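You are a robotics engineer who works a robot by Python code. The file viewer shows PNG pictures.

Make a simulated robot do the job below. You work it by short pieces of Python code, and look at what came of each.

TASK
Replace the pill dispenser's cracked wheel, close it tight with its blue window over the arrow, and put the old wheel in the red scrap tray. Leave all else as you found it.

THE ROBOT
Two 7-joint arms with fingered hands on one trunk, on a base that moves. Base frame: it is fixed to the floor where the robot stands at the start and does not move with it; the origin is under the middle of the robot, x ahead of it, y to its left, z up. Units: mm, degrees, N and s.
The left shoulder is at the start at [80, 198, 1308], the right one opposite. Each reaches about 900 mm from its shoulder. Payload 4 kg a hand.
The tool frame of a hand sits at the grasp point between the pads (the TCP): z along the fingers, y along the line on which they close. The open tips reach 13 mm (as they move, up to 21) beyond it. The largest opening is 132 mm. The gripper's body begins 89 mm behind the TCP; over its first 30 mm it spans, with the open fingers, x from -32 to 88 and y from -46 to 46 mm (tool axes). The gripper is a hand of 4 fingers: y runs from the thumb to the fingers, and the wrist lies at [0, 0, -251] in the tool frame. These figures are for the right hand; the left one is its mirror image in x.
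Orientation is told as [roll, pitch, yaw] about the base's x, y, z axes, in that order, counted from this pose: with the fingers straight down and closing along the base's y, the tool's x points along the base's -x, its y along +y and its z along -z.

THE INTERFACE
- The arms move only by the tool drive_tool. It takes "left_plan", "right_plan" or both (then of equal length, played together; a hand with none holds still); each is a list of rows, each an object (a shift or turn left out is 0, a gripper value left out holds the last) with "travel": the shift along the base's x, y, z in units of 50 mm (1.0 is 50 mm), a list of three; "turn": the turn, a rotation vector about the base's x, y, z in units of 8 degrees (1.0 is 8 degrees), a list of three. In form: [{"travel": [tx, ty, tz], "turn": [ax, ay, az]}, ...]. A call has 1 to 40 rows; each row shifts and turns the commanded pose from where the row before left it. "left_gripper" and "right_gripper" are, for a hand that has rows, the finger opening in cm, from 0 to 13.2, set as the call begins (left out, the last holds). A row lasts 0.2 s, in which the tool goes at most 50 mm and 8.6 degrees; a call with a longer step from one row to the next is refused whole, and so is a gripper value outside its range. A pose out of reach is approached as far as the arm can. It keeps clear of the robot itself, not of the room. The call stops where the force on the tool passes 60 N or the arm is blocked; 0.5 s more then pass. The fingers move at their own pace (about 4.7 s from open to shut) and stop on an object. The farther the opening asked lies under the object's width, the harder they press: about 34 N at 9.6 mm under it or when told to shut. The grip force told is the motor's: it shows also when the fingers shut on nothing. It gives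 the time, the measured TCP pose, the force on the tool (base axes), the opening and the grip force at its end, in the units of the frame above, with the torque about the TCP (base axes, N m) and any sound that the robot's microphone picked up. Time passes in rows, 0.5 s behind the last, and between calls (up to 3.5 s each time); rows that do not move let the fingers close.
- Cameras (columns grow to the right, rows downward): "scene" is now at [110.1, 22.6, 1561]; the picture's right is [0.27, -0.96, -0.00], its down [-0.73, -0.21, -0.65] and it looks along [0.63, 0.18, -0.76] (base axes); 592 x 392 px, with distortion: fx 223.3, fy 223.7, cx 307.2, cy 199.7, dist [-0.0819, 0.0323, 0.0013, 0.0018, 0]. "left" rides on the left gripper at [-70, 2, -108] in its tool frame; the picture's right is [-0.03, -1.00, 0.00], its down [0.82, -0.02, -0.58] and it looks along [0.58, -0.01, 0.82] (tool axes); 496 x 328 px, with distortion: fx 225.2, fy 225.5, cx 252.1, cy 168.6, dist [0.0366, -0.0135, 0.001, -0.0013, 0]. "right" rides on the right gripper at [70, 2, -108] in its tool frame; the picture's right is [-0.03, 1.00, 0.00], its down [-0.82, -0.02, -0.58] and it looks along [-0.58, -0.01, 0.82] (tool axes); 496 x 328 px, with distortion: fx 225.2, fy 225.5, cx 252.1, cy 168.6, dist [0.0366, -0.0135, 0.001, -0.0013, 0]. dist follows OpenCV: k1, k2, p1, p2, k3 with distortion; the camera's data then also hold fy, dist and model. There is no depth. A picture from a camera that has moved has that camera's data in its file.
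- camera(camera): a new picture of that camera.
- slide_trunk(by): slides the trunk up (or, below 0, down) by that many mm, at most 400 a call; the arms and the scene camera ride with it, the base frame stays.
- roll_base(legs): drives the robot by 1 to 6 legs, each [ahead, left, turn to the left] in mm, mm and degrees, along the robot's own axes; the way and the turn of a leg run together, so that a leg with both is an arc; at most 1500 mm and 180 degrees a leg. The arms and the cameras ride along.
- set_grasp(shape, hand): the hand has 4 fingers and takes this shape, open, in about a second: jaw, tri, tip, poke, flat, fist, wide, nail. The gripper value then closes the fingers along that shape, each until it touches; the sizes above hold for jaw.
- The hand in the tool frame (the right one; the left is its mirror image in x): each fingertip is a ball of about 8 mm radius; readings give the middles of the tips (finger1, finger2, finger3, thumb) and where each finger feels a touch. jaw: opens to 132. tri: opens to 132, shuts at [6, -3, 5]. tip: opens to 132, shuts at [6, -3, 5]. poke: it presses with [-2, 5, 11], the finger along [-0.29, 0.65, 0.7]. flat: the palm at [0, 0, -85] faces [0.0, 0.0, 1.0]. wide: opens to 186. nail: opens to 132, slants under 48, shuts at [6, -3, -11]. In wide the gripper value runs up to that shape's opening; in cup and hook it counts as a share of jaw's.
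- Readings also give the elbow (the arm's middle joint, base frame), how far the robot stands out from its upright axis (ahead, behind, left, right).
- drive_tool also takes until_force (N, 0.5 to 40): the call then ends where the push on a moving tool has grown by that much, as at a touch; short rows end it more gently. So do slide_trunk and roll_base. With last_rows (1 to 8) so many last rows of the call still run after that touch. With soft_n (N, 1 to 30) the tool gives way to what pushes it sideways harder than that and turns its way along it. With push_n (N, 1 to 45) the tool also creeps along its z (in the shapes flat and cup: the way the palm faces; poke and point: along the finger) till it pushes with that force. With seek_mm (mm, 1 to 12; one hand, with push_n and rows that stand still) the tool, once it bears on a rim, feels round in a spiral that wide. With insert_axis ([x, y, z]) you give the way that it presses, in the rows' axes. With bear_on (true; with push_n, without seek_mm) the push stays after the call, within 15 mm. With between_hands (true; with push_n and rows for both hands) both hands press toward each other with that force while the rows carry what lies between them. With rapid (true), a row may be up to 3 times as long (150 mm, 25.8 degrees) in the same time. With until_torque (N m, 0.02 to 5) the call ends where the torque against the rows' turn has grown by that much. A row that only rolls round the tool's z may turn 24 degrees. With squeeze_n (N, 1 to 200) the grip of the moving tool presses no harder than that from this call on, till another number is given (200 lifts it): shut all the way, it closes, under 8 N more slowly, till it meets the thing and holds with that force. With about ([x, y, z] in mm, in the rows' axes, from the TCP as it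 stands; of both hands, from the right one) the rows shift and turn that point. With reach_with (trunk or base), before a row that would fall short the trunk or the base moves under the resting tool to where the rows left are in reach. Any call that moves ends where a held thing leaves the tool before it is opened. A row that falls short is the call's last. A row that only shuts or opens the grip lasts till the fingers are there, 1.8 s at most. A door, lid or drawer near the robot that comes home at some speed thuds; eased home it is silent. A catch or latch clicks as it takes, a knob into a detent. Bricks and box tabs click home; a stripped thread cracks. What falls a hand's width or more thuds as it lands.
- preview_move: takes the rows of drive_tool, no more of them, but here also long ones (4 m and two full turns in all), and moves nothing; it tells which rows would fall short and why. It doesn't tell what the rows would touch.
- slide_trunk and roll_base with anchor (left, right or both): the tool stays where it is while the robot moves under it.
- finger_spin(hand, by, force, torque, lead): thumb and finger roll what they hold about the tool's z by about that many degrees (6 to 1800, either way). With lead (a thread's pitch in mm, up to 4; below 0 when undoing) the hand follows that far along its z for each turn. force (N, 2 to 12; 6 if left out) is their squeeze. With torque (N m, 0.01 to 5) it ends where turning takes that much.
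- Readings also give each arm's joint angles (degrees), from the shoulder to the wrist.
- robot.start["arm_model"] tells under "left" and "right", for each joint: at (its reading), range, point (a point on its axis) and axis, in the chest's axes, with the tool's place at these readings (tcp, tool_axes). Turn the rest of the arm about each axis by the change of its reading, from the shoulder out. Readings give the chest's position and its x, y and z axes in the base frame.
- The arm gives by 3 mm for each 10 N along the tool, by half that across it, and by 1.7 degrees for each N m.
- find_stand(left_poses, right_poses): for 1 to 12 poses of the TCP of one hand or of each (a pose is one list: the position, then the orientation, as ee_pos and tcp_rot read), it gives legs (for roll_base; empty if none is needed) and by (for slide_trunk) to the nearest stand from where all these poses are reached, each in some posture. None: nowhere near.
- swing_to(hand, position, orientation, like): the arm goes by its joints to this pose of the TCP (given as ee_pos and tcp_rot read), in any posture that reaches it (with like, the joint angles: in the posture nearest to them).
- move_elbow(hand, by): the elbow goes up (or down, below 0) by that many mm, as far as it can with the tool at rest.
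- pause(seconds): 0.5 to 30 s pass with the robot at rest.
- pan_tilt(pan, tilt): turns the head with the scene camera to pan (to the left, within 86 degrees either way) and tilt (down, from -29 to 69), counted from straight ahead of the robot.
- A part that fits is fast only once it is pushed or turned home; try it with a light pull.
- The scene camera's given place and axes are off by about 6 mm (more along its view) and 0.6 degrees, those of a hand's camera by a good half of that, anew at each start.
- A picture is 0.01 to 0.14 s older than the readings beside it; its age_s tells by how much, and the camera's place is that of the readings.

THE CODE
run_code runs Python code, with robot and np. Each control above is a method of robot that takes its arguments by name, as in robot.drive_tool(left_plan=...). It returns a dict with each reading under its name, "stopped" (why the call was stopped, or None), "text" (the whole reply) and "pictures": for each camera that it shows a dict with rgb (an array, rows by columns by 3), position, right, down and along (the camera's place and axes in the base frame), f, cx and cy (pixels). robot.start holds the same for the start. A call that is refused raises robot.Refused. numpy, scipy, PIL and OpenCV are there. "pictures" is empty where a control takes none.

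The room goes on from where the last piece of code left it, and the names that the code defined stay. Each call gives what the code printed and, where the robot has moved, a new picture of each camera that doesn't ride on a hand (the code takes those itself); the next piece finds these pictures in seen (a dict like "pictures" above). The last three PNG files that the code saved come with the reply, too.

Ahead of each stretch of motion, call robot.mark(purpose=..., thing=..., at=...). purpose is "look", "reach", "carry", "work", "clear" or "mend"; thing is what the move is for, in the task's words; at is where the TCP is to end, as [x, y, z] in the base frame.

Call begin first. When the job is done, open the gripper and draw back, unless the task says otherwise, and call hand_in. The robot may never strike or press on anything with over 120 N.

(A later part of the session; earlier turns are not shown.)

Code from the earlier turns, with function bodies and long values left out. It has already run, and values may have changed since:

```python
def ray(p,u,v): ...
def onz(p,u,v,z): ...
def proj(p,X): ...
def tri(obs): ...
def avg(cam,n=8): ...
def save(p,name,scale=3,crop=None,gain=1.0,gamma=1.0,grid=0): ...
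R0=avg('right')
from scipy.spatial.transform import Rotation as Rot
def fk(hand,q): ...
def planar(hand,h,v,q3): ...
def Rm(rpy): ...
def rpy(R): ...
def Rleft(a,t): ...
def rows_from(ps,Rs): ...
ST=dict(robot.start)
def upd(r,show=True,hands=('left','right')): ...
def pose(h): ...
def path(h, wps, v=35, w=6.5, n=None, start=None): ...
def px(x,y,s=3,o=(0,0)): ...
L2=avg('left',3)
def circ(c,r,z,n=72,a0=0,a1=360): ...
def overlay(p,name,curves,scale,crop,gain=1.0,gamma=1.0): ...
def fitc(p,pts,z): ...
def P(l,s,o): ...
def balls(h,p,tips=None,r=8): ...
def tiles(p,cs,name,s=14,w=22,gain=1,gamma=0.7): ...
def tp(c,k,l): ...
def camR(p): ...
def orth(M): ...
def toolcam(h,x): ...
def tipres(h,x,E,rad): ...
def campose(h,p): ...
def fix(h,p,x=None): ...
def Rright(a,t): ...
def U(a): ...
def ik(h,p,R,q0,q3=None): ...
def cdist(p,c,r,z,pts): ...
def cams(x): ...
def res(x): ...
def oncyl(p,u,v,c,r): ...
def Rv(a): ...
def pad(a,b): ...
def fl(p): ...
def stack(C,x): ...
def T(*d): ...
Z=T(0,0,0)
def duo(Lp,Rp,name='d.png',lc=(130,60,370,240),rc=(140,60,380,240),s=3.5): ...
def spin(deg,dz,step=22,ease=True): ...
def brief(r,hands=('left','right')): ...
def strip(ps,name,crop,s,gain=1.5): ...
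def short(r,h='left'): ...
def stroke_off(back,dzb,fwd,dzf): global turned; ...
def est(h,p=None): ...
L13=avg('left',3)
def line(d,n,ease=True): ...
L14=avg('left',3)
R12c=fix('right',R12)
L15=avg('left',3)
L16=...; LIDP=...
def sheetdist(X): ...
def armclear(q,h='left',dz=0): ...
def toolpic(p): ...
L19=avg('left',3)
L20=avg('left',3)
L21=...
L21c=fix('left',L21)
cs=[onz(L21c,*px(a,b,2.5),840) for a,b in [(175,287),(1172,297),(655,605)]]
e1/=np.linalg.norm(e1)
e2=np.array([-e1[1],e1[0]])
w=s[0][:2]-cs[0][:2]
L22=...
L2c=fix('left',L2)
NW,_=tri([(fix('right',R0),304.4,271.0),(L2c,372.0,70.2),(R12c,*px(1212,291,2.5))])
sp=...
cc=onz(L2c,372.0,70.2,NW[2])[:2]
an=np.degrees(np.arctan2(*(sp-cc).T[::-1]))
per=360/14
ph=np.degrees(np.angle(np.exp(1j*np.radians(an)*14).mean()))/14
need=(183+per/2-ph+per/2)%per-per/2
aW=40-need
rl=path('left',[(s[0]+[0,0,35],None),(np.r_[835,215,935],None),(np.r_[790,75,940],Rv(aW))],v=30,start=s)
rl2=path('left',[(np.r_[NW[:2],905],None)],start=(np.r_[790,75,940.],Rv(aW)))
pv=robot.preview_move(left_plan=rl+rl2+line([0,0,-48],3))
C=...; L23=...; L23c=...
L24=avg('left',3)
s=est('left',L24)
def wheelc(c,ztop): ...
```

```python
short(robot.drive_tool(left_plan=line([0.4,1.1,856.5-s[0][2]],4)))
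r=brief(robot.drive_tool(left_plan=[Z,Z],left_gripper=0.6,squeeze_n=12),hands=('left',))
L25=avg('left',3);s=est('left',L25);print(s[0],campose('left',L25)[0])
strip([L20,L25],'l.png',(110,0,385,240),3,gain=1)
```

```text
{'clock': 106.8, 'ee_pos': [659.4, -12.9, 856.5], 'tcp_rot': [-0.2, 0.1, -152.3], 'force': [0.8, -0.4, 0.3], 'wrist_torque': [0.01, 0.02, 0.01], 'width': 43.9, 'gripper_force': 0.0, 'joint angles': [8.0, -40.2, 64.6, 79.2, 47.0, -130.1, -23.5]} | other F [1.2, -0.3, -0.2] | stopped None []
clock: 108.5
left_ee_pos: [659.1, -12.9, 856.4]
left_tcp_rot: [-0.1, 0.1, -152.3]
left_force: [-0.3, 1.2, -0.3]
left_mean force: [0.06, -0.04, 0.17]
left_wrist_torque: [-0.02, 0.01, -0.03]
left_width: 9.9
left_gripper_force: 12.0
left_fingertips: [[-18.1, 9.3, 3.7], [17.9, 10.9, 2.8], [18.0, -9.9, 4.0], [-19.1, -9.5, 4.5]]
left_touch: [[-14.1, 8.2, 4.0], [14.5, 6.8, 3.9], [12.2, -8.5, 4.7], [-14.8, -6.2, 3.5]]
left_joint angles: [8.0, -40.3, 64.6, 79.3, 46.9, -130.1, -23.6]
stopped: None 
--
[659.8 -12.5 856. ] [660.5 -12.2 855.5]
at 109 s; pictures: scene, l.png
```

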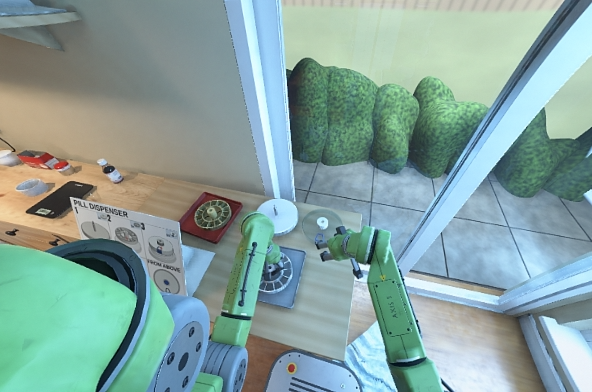

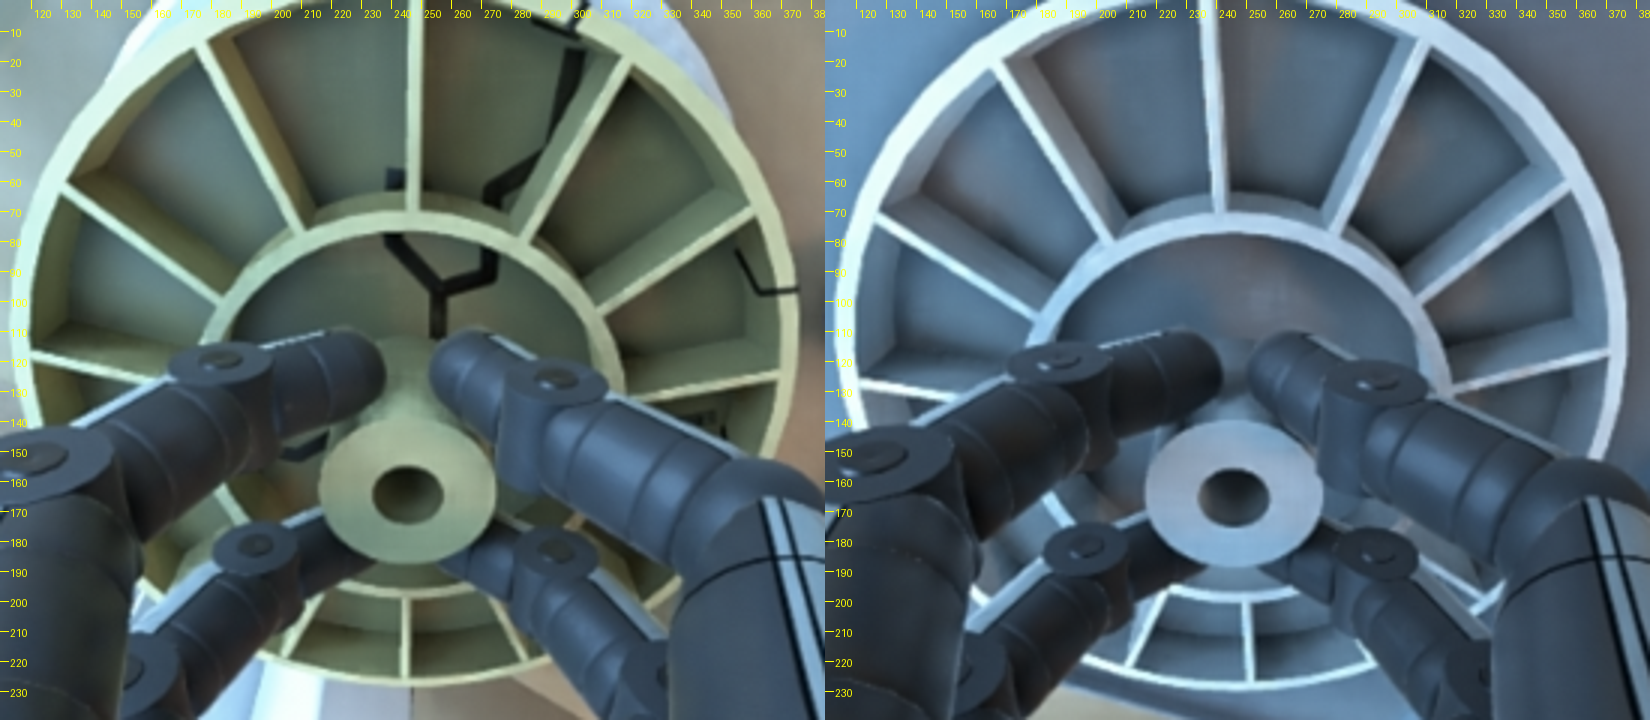

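```python
rl=path('left',[(s[0]+[4,1,30],None),(np.r_[730,6,945],Rv(32)),(np.r_[810,30,962],Rv(36)),(np.r_[C-[5,1.5],960],Rv(38.5)),(np.r_[C,948],None)],v=22,start=s)
pv=robot.preview_move(left_plan=rl);print(len(rl),pv['text'][:200])
if 'every row' in pv['text']:
    robot.mark(purpose='carry',thing="new wheel",at=fl(np.r_[C,880.5]))
    short(robot.drive_tool(left_plan=rl))
    L26=avg('left',3);R26=avg('right',4);s=est('left',L26);print(s[0],campose('left',L26)[0])
    overlay(fix('left',L26),'l.png',[circ(C,90.2,843.8,120)]+wheelc(campose('left',L26)[0],campose('left',L26)[0][2]+7),4,(110,0,385,240));save(R26,'r.png',5,(220,100,420,260),gain=1.5)
```

```text
16 every row is in reach
left fingertips at the last pose, as now bent (base frame): [[882.0, 33.0, 944.0], [910.0, 55.0, 945.0], [898.0, 71.0, 944.0], [869.0, 48.0, 944.0]]
{'clock': 112.3, 'ee_pos': [891.3, 52.3, 948.3], 'tcp_rot': [0.0, -0.2, -141.7], 'force': [0.1, -0.2, -0.5], 'wrist_torque': [-0.01, 0.0, 0.0], 'width': 9.8, 'gripper_force': 11.5, 'joint angles': [11.4, 21.6, 48.4, 34.3, 48.2, -131.6, -15.4]} | other F [-1.1, -0.5, -0.2] | stopped None []
[890.6  52.4 948.2] [889.9  52.4 948.1]
at 112 s; pictures: scene, l.png, r.png
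```

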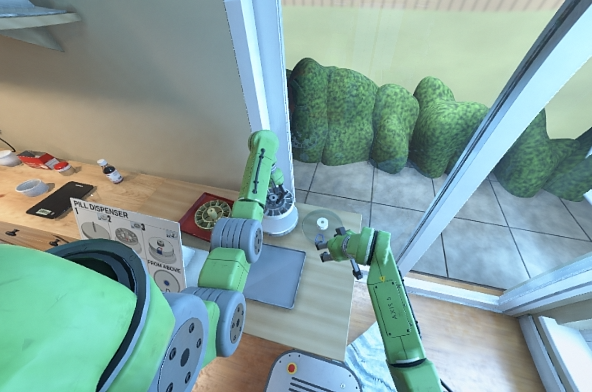

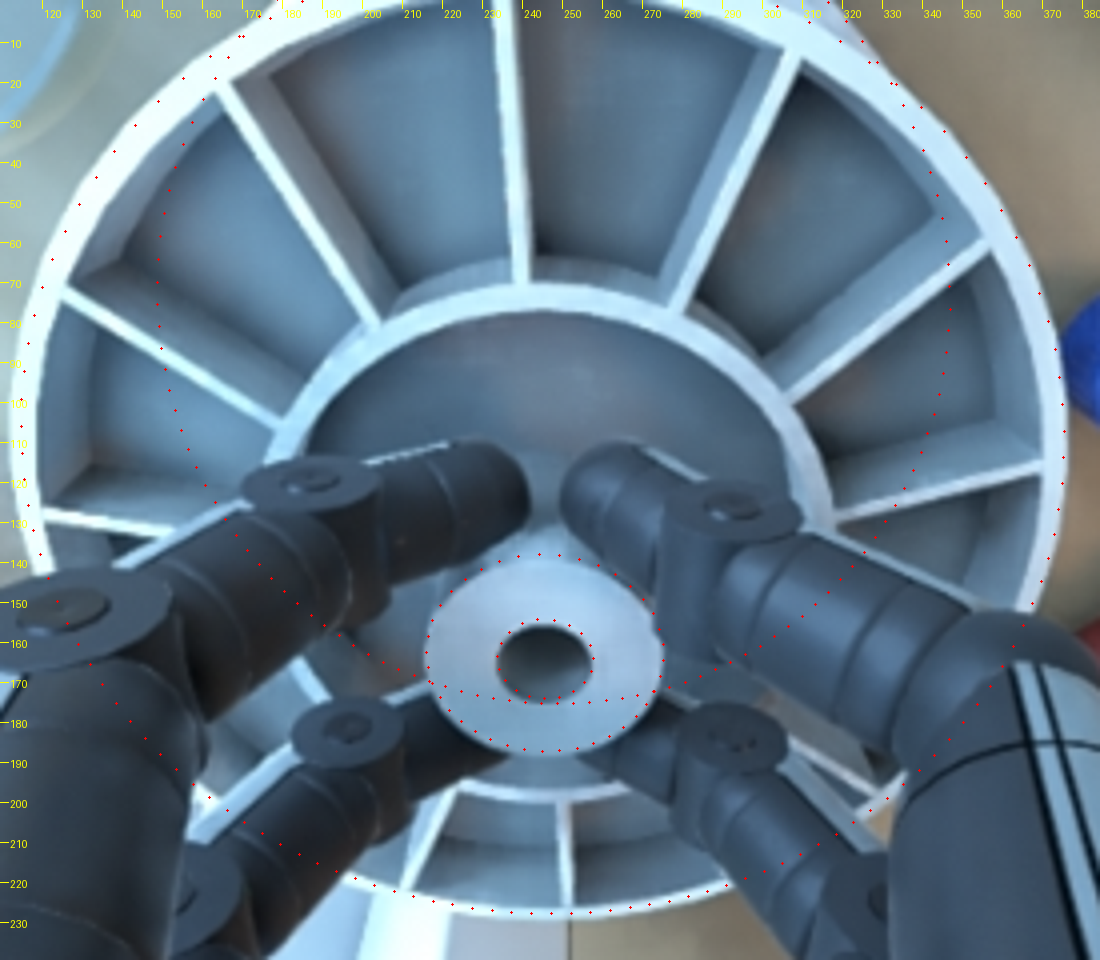

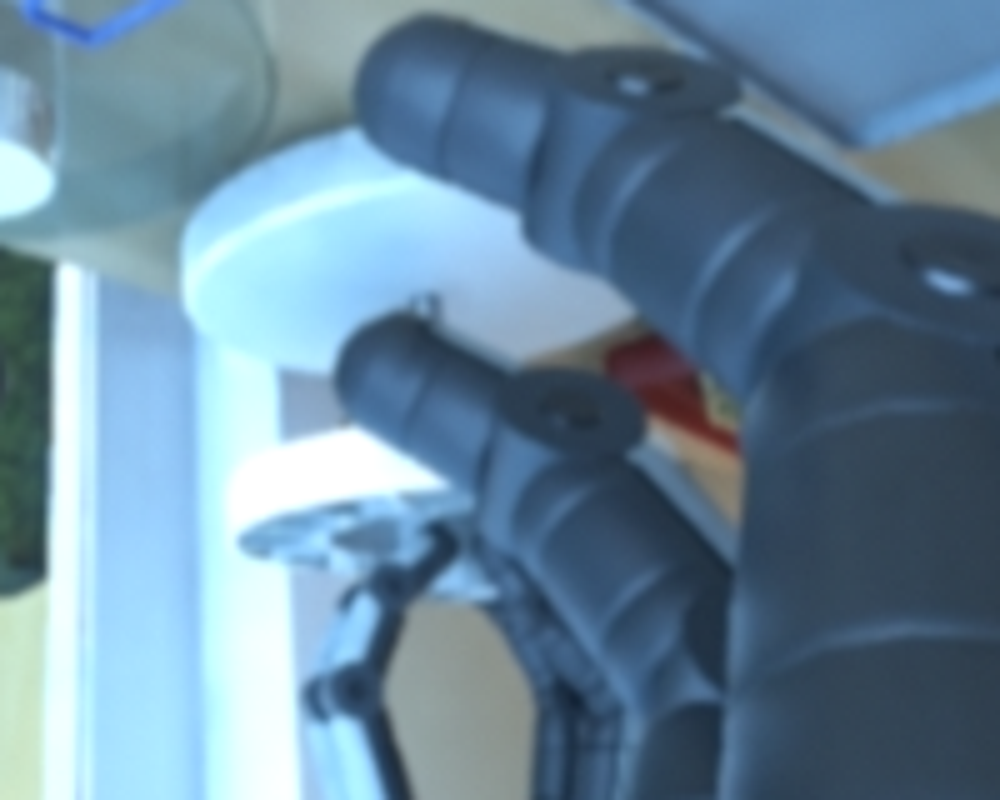

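```python
r=short(robot.drive_tool(left_plan=[T(-0.3,0.9,-3)]+[T(0,0,-3)]*3+[T(0,0,-5)]*10+[T(0,0,-2.5)]*5,until_force=4.5))
L27=avg('left',3);s=est('left',L27);print(s[0],campose('left',L27)[0])
strip([L19,L27],'l.png',(110,0,385,240),3,gain=1)
```

```text
{'clock': 116.7, 'ee_pos': [890.9, 53.1, 879.4], 'tcp_rot': [0.0, -0.2, -141.7], 'force': [-0.5, -0.8, 0.5], 'wrist_torque': [-0.04, -0.03, 0.03], 'width': 9.7, 'gripper_force': 12.3, 'joint angles': [11.6, 23.2, 37.0, 36.8, 40.9, -119.7, -22.9]} | other F [0.6, -0.3, 0.3] | stopped stopped in row 19 (left hand): the force on the tool changed by as much as was asked; the commanded pose now lies on the row's line, as far along as the tool got ["stopped in row 19 (left hand): the force on the tool changed by as much as was asked; the commanded pose now lies on the row's line, as far along as the tool got"]
[891.   53.1 879.2] [891.   53.2 878.9]
at 117 s; pictures: scene, l.png
```

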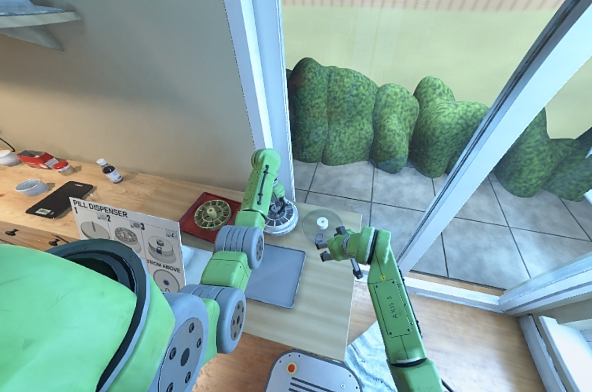

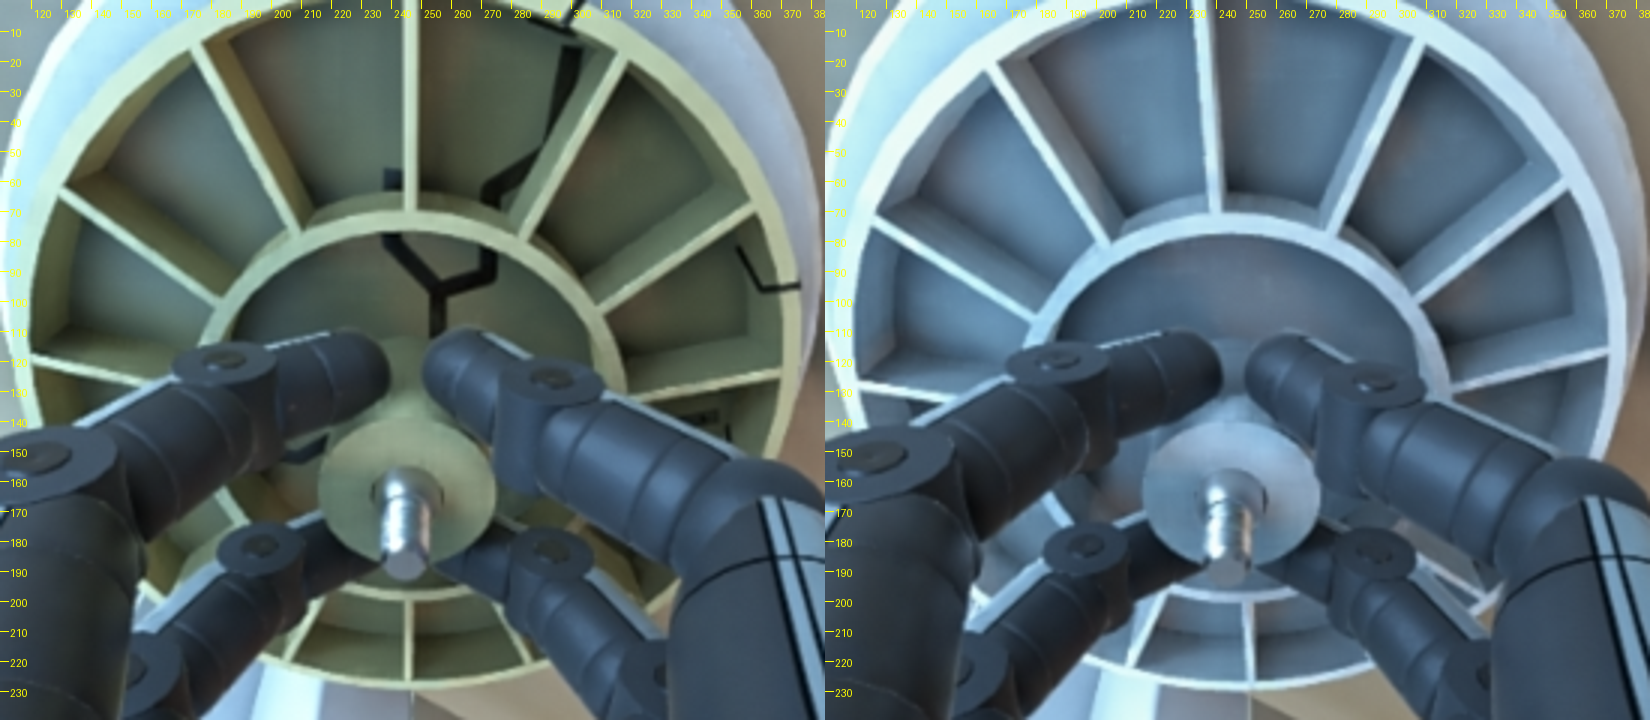

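```python
C=np.array([890.7,53.1])
robot.mark(purpose='clear',thing="new wheel",at=fl(s[0]+[0,0,48]))
short(robot.drive_tool(left_plan=[Z],left_gripper=3.4))
robot.mark(purpose='reach',thing="pill dispenser's lid",at=fl(LIDP[0]))
rl=path('left',[(s[0]+[0,0,46],None),(np.r_[892,-50,932],Rv(40)),(np.r_[LIDP[0][:2],890],None)],v=26,start=s)
short(robot.drive_tool(left_plan=rl,left_gripper=5.2))
L28=avg('left',3);s=est('left',L28);print(s[0],campose('left',L28)[0])
def lidc(c,ztop): return [circ(c,22.3,ztop,50),circ(c,22.3,ztop-21,50),circ(c,6.1,ztop,20),circ(c,82.5,ztop-21,100)]
overlay(toolpic(L28),'l.png',lidc([0,0],894.5-29.8+0.7-s[0][2]),5,(110,0,385,240))
```

```text
{'clock': 118.0, 'ee_pos': [891.1, 53.5, 879.0], 'tcp_rot': [0.0, -0.2, -141.7], 'force': [-0.4, 0.2, -0.4], 'mean force': [-0.15, -0.41, 0.62], 'wrist_torque': [0.02, 0.0, -0.02], 'width': 35.3, 'gripper_force': 0.0, 'joint angles': [11.6, 23.2, 36.9, 36.9, 40.9, -119.7, -22.9]} | other F [0.8, -0.2, 0.4] | stopped None []
{'clock': 120.9, 'ee_pos': [890.8, -143.9, 888.9], 'tcp_rot': [-0.1, 0.2, -140.1], 'force': [-0.8, -0.6, -0.1], 'wrist_torque': [0.01, 0.0, 0.01], 'width': 52.1, 'gripper_force': 0.1, 'joint angles': [-9.7, 20.3, 44.3, 32.3, 40.3, -119.3, -0.1]} | other F [-0.8, -0.2, 0.2] | stopped None []
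[ 890.9 -142.8  888.9] [ 891.1 -141.7  888.9]
at 121 s; pictures: scene, l.png
```

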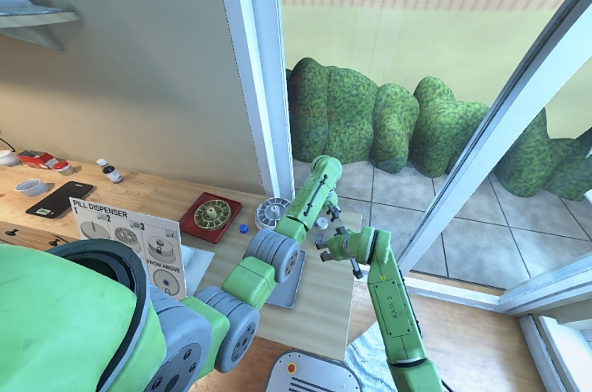

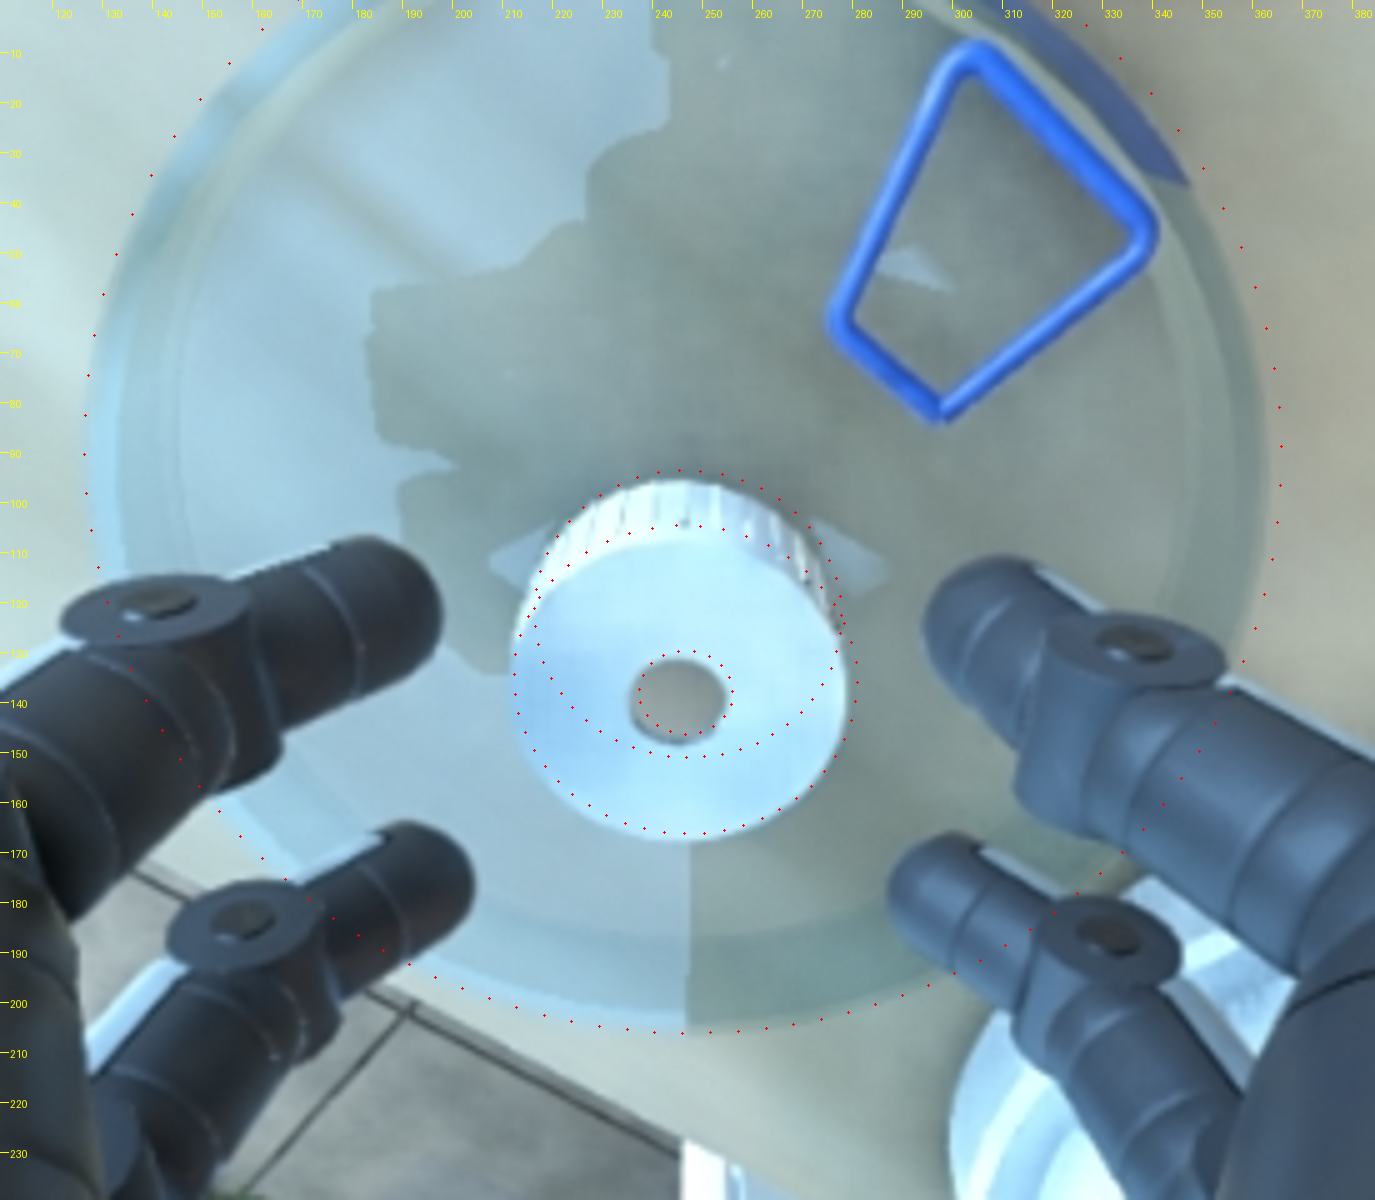

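```python
short(robot.drive_tool(left_plan=line([1.4,0,860.5-s[0][2]],3)))
r=brief(robot.drive_tool(left_plan=[Z,Z],left_gripper=1.8,squeeze_n=14),hands=('left',))
L29=avg('left',3);s=est('left',L29);print(s[0],campose('left',L29)[0])
def window_az(p,ztop,c):
    a=p['rgb'].astype(float);m=(a[...,2]>120)&(a[...,2]-a[...,0]>110)&(a[...,2]-a[...,1]>70)
    v,u=np.nonzero(m);X=np.array([onz(p,uu,vv,ztop)[:2] for uu,vv in zip(u,v)])-c
    rr_=np.linalg.norm(X,axis=1);k=(rr_>52)&(rr_<68);an=np.degrees(np.arctan2(X[k,1],X[k,0]))%360
    mid=(np.percentile(an,5)+np.percentile(an,95))/2;lo,hi=np.median(an[an<mid]),np.median(an[an>mid]);return round((lo+hi)/2,2),round(hi-lo,1),int(k.sum())
print([window_az(toolpic(p),-16,np.zeros(2)) for p in (L14,L15,L16,L29)], window_az(fix('left',L13),874,np.array([890,53.4])))
strip([L14,L29],'l.png',(110,0,385,240),3,gain=1)
```

```text
{'clock': 121.7, 'ee_pos': [892.9, -142.7, 861.6], 'tcp_rot': [-0.1, 0.1, -140.1], 'force': [0.5, -0.2, 0.1], 'wrist_torque': [0.0, -0.01, 0.0], 'width': 52.1, 'gripper_force': 0.0, 'joint angles': [-9.5, 21.9, 39.4, 31.8, 37.4, -113.8, -3.3]} | other F [-0.8, 0.7, 0.7] | stopped None []
clock: 123.1
left_ee_pos: [892.6, -142.6, 861.4]
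left_tcp_rot: [0.0, 0.2, -140.1]
left_force: [-0.9, 0.8, -0.5]
left_mean force: [-0.17, -0.15, 0.12]
left_wrist_torque: [0.02, 0.07, 0.03]
left_width: 24.2
left_gripper_force: 9.7
left_fingertips: [[-17.9, 19.6, 4.9], [18.4, 19.3, 5.0], [18.3, -19.2, 4.7], [-18.9, -19.1, 5.0]]
left_touch: [[-13.7, 16.2, 5.3], [15.4, 15.3, 4.7], [14.3, -16.2, 4.8], [-14.8, -14.9, 5.3]]
left_joint angles: [-9.5, 21.7, 39.5, 32.0, 37.3, -113.8, -3.3]
stopped: None 
--
[ 892.2 -141.9  861.3] [ 891.8 -141.2  861.1]
[(np.float64(144.23), np.float64(23.9), 344), (np.float64(144.89), np.float64(23.6), 349), (np.float64(144.4), np.float64(23.8), 370), (np.float64(145.53), np.float64(23.8), 355)] (np.float64(184.33), np.float64(23.4), 187)
at 123 s; pictures: scene, l.png
```

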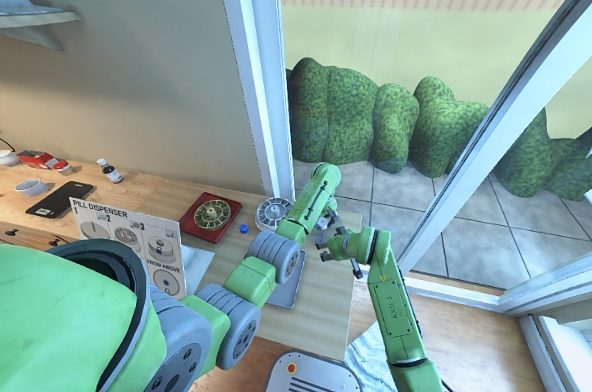

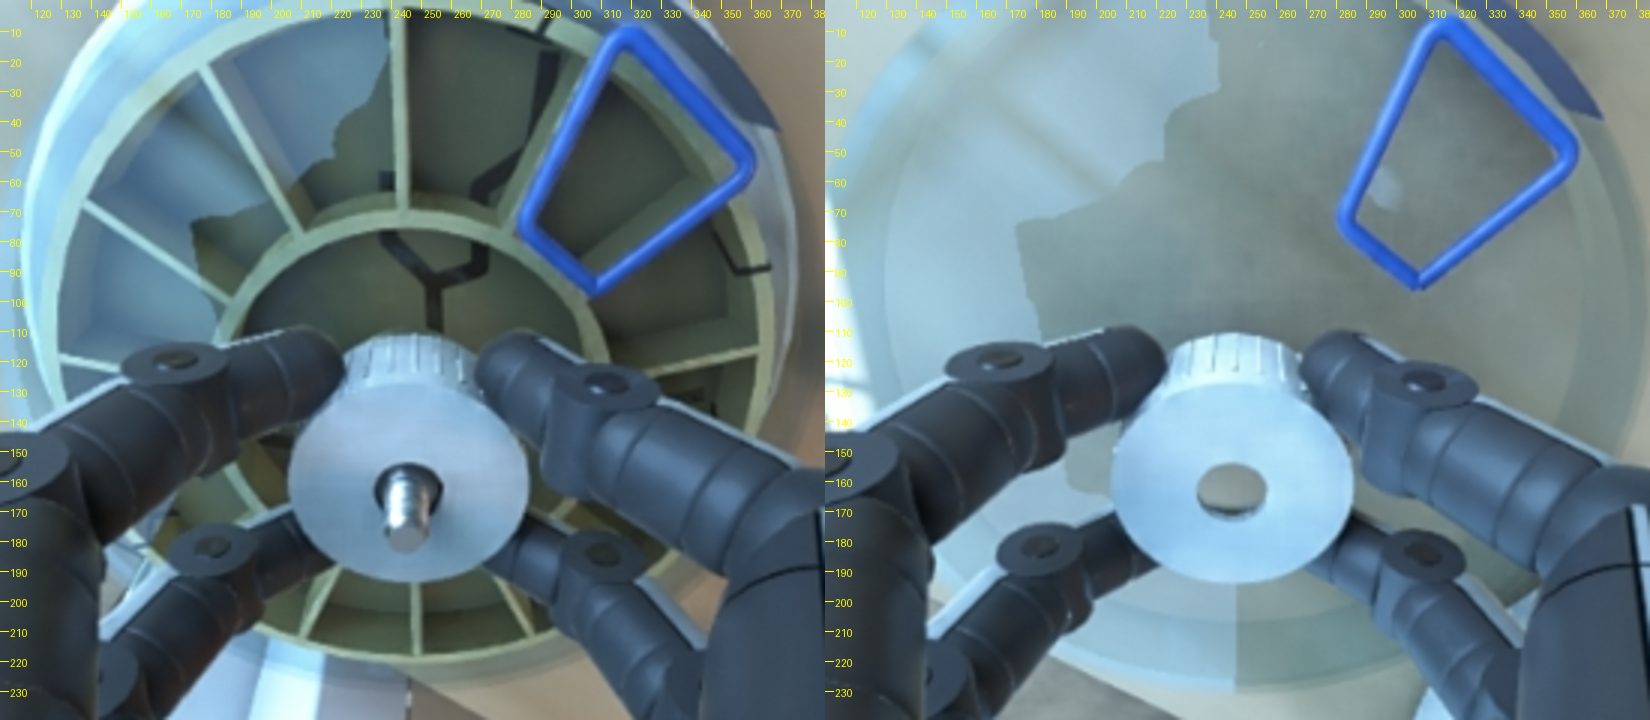

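```python
rl=path('left',[(s[0]+[0,2,40],None),(np.r_[892,-95,950],Rv(39.5)),(np.r_[891,-20,968],Rv(39)),(np.r_[C-[0,8],965],Rv(38.5)),(np.r_[C,945],None),(np.r_[C,925],None)],v=22,start=s)
sr=est('right');pR=np.r_[C-130*U(43),912]
rr=[Z]*8+path('right',[(pR,Rright(38,45))],n=len(rl)-8,start=sr)
def integ(s,rows):
    p,R=s[0].copy(),s[1].copy();o=[]
    for w in rows:
        p=p+np.array(w.get('travel',[0,0,0]))*50;R=Rot.from_rotvec(np.radians(np.array(w.get('turn',[0,0,0]))*8)).as_matrix()@R;o.append((p,R))
    return o
HP=np.array([[sx*18,sy*y,z] for sx in (1,-1) for sy in (1,-1) for y,z in ((28,5),(46,-13),(56,-48))])
print([round(np.linalg.norm((b[0]+HP@b[1].T-a[0])[:,:2],axis=1).min()-83-10) for a,b in zip(integ(s,rl),integ(sr,rr))])
pv=robot.preview_move(left_plan=rl,right_plan=rr);print(len(rl),pv['text'][:300])
if 'every row' in pv['text']:
    robot.mark(purpose='carry',thing="pill dispenser's lid",at=fl(np.r_[C,890]))
    short(robot.drive_tool(left_plan=rl,right_plan=rr));print(ST['right_ee_pos'],ST['right_joint angles'])
    L30=avg('left',3);R30=avg('right',4);s=est('left',L30);print(s[0],campose('left',L30)[0])
    overlay(toolpic(L30),'l.png',[circ([0,0],75.4,867-s[0][2],120),circ([0,0],90.2,843.8-s[0][2],120)]+lidc([0,0],4.5)[:3],5,(110,0,385,240));save(R30,'r.png',2.5,gain=1.5)
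```

```text
[39, 39, 41, 48, 59, 72, 86, 99, 103, 96, 85, 71, 51, 31, 21]
15 every row is in reach
left fingertips at the last pose, as now bent (base frame): [[890.0, 25.0, 920.0], [918.0, 48.0, 920.0], [894.0, 78.0, 920.0], [865.0, 55.0, 920.0]]
right fingertips at the last pose, as now bent (base frame): [[772.0, -19.0, 896.0], [792.0, -3.0, 922.0], [826.0, -47.0, 922.0],
{'clock': 126.7, 'ee_pos': [892.6, 54.4, 925.5], 'tcp_rot': [-0.1, 0.1, -141.0], 'force': [0.6, 0.9, -0.8], 'wrist_torque': [0.0, -0.02, 0.02], 'width': 24.5, 'gripper_force': 14.2, 'joint angles': [11.5, 22.1, 44.6, 35.9, 45.8, -128.3, -16.9]} | other F [0.3, -0.7, -0.2] | stopped None []
[797.5, -35.7, 912.3] [-46.5, -13.1, 63.2, 46.6, 155.7, 60.9, 84.5]
[892.8  54.7 925.1] [893.   54.9 924.7]
at 127 s; pictures: scene, l.png, r.png
```

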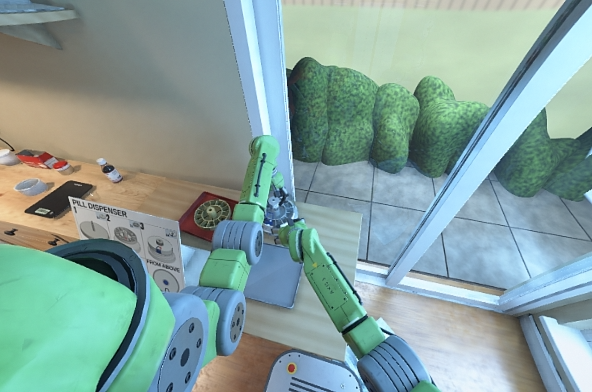

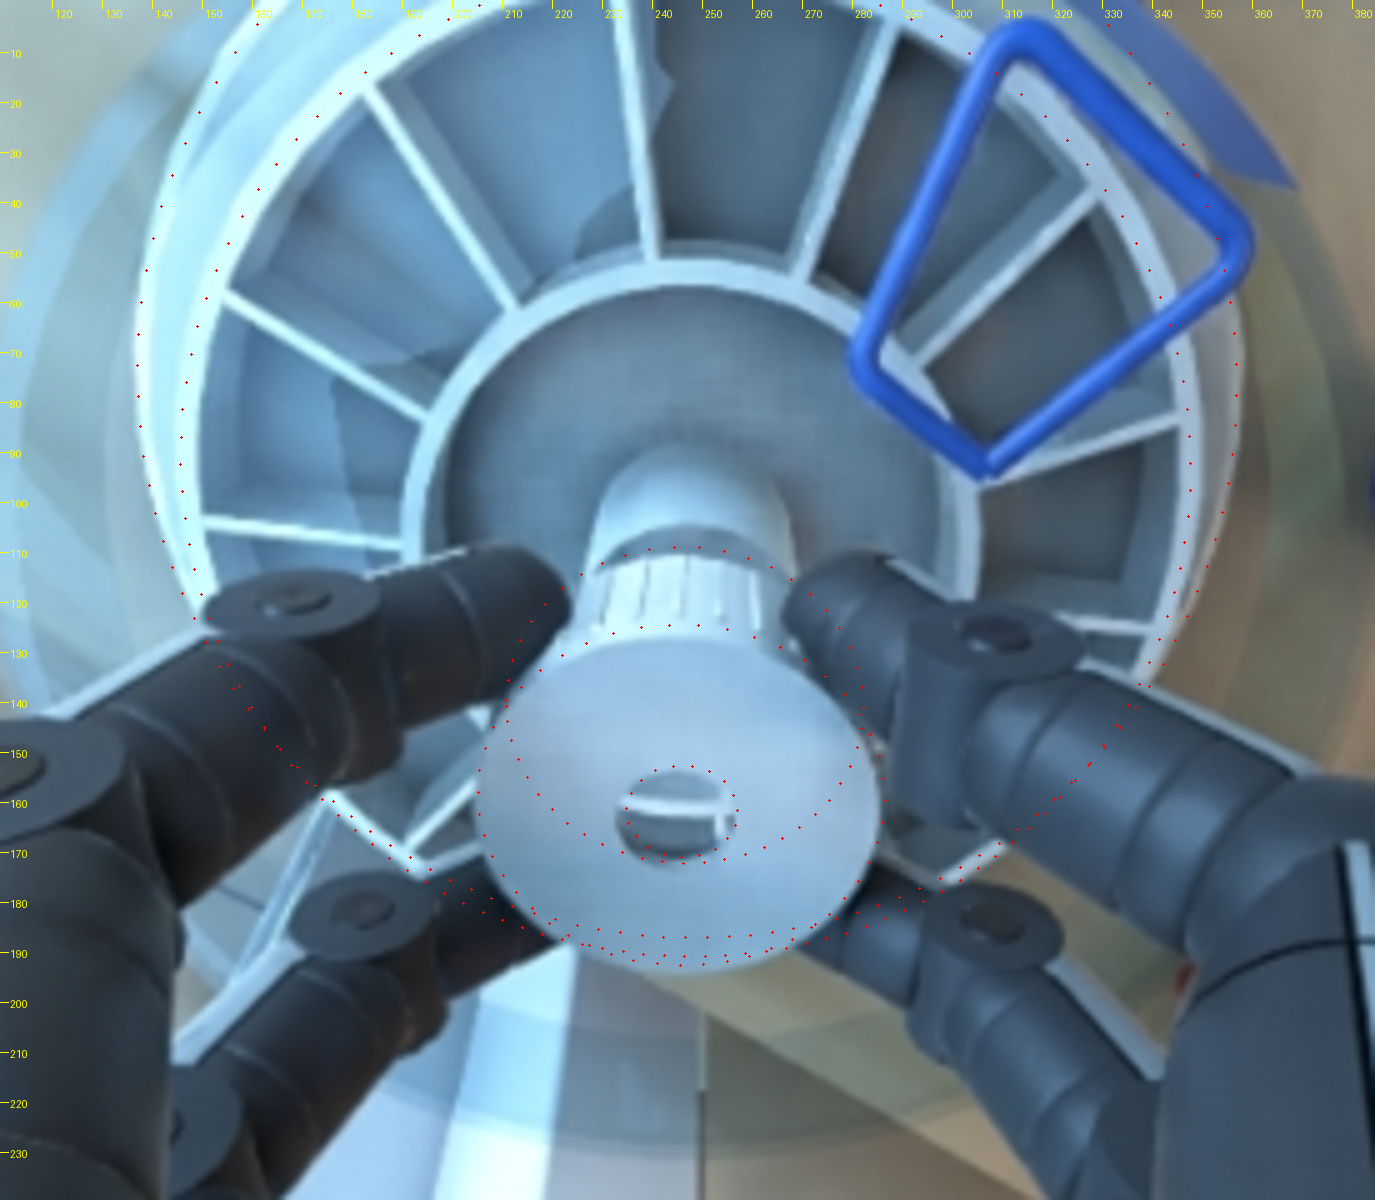

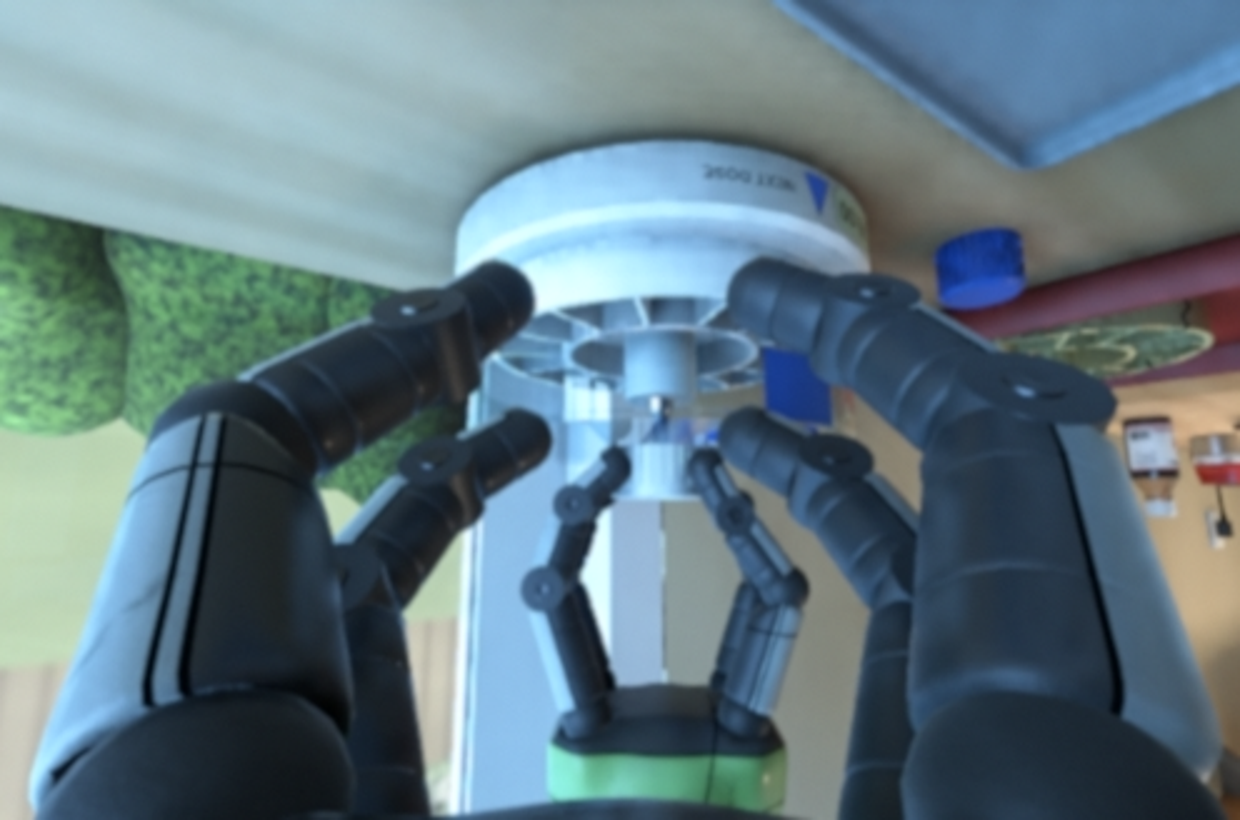

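```python
R30c=fix('right',R30)
def vline(c,r,az,z0,z1,n=12): return np.array([[*(c+r*U(az)),z] for z in np.linspace(z0,z1,n)])
overlay(R30c,'r.png',[circ(C,90.2,822,180),circ(C,90.2,843.8,180),vline(C,90.2,183.5,824,843),vline(C,0,0,887,906),vline(s[0][:2],82.5,184.5-11.5,882,906),vline(s[0][:2],82.5,184.5+11.5,882,906)],7,(170,45,360,205),gain=1.5)
print(window_az(toolpic(L30),-16.5,np.zeros(2)),rpy(s[1]))
```

```text
(np.float64(146.23), np.float64(24.1), 386) [  -0.1    0.1 -141.1]
at 127 s; pictures: r.png
```

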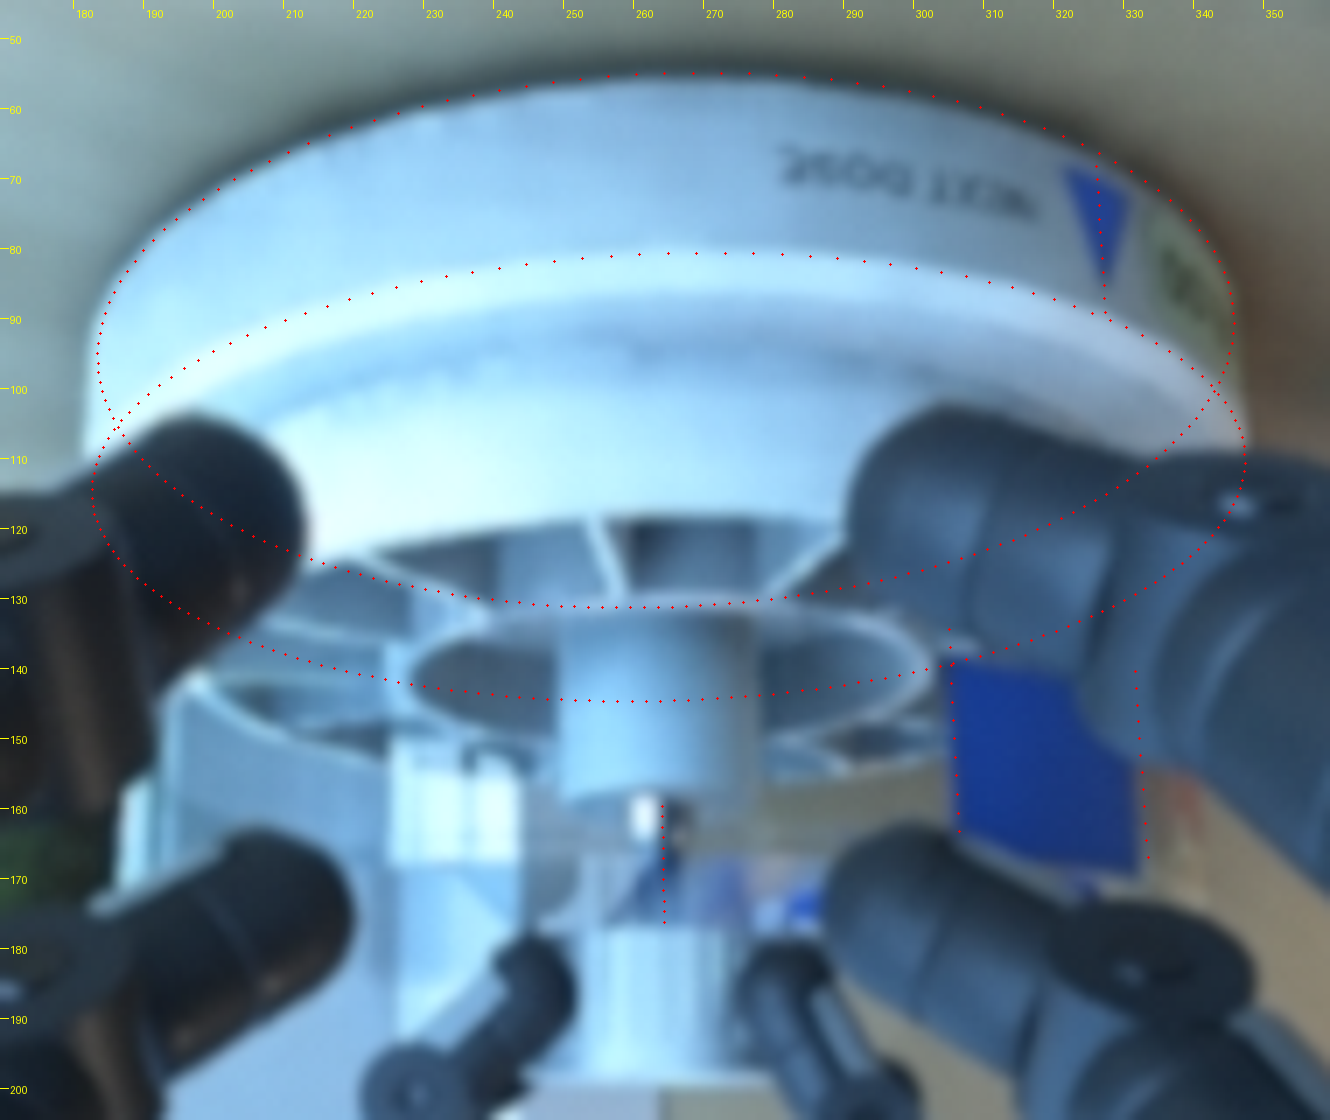

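```python
rows=[{'travel':[-0.9/50,-0.45/50,-4/50],'turn':[0,0,-0.8/8]}]*2+[T(0,0,-4)]*5+[T(0,0,-2.5)]*6
r=short(robot.drive_tool(left_plan=rows,until_force=4.5))
L31=avg('left',3);R31=avg('right',4);s=est('left',L31);print(s[0],campose('left',L31)[0],window_az(toolpic(L31),-16.5,np.zeros(2)),rpy(s[1]))
strip([L14,L31],'l.png',(110,0,385,240),3,gain=1);save(R31,'r.png',6,(170,45,360,205),gain=1.5)
```

```text
{'clock': 129.8, 'ee_pos': [892.4, 52.4, 886.5], 'tcp_rot': [0.0, -0.3, -142.9], 'force': [-0.3, 0.5, 1.0], 'wrist_torque': [-0.04, 0.0, -0.02], 'width': 24.8, 'gripper_force': 13.8, 'joint angles': [11.3, 22.5, 39.4, 36.5, 42.0, -121.9, -22.4]} | other F [-0.2, -0.4, 0.2] | stopped stopped in row 13 (left hand): the force on the tool changed by as much as was asked; the commanded pose now lies on the row's line, as far along as the tool got ["stopped in row 13 (left hand): the force on the tool changed by as much as was asked; the commanded pose now lies on the row's line, as far along as the tool got"]
[891.4  52.5 887.4] [890.4  52.5 888.2] (np.float64(145.72), np.float64(24.1), 362) [  -0.    -0.2 -142.9]
at 130 s; pictures: scene, l.png, r.png
```

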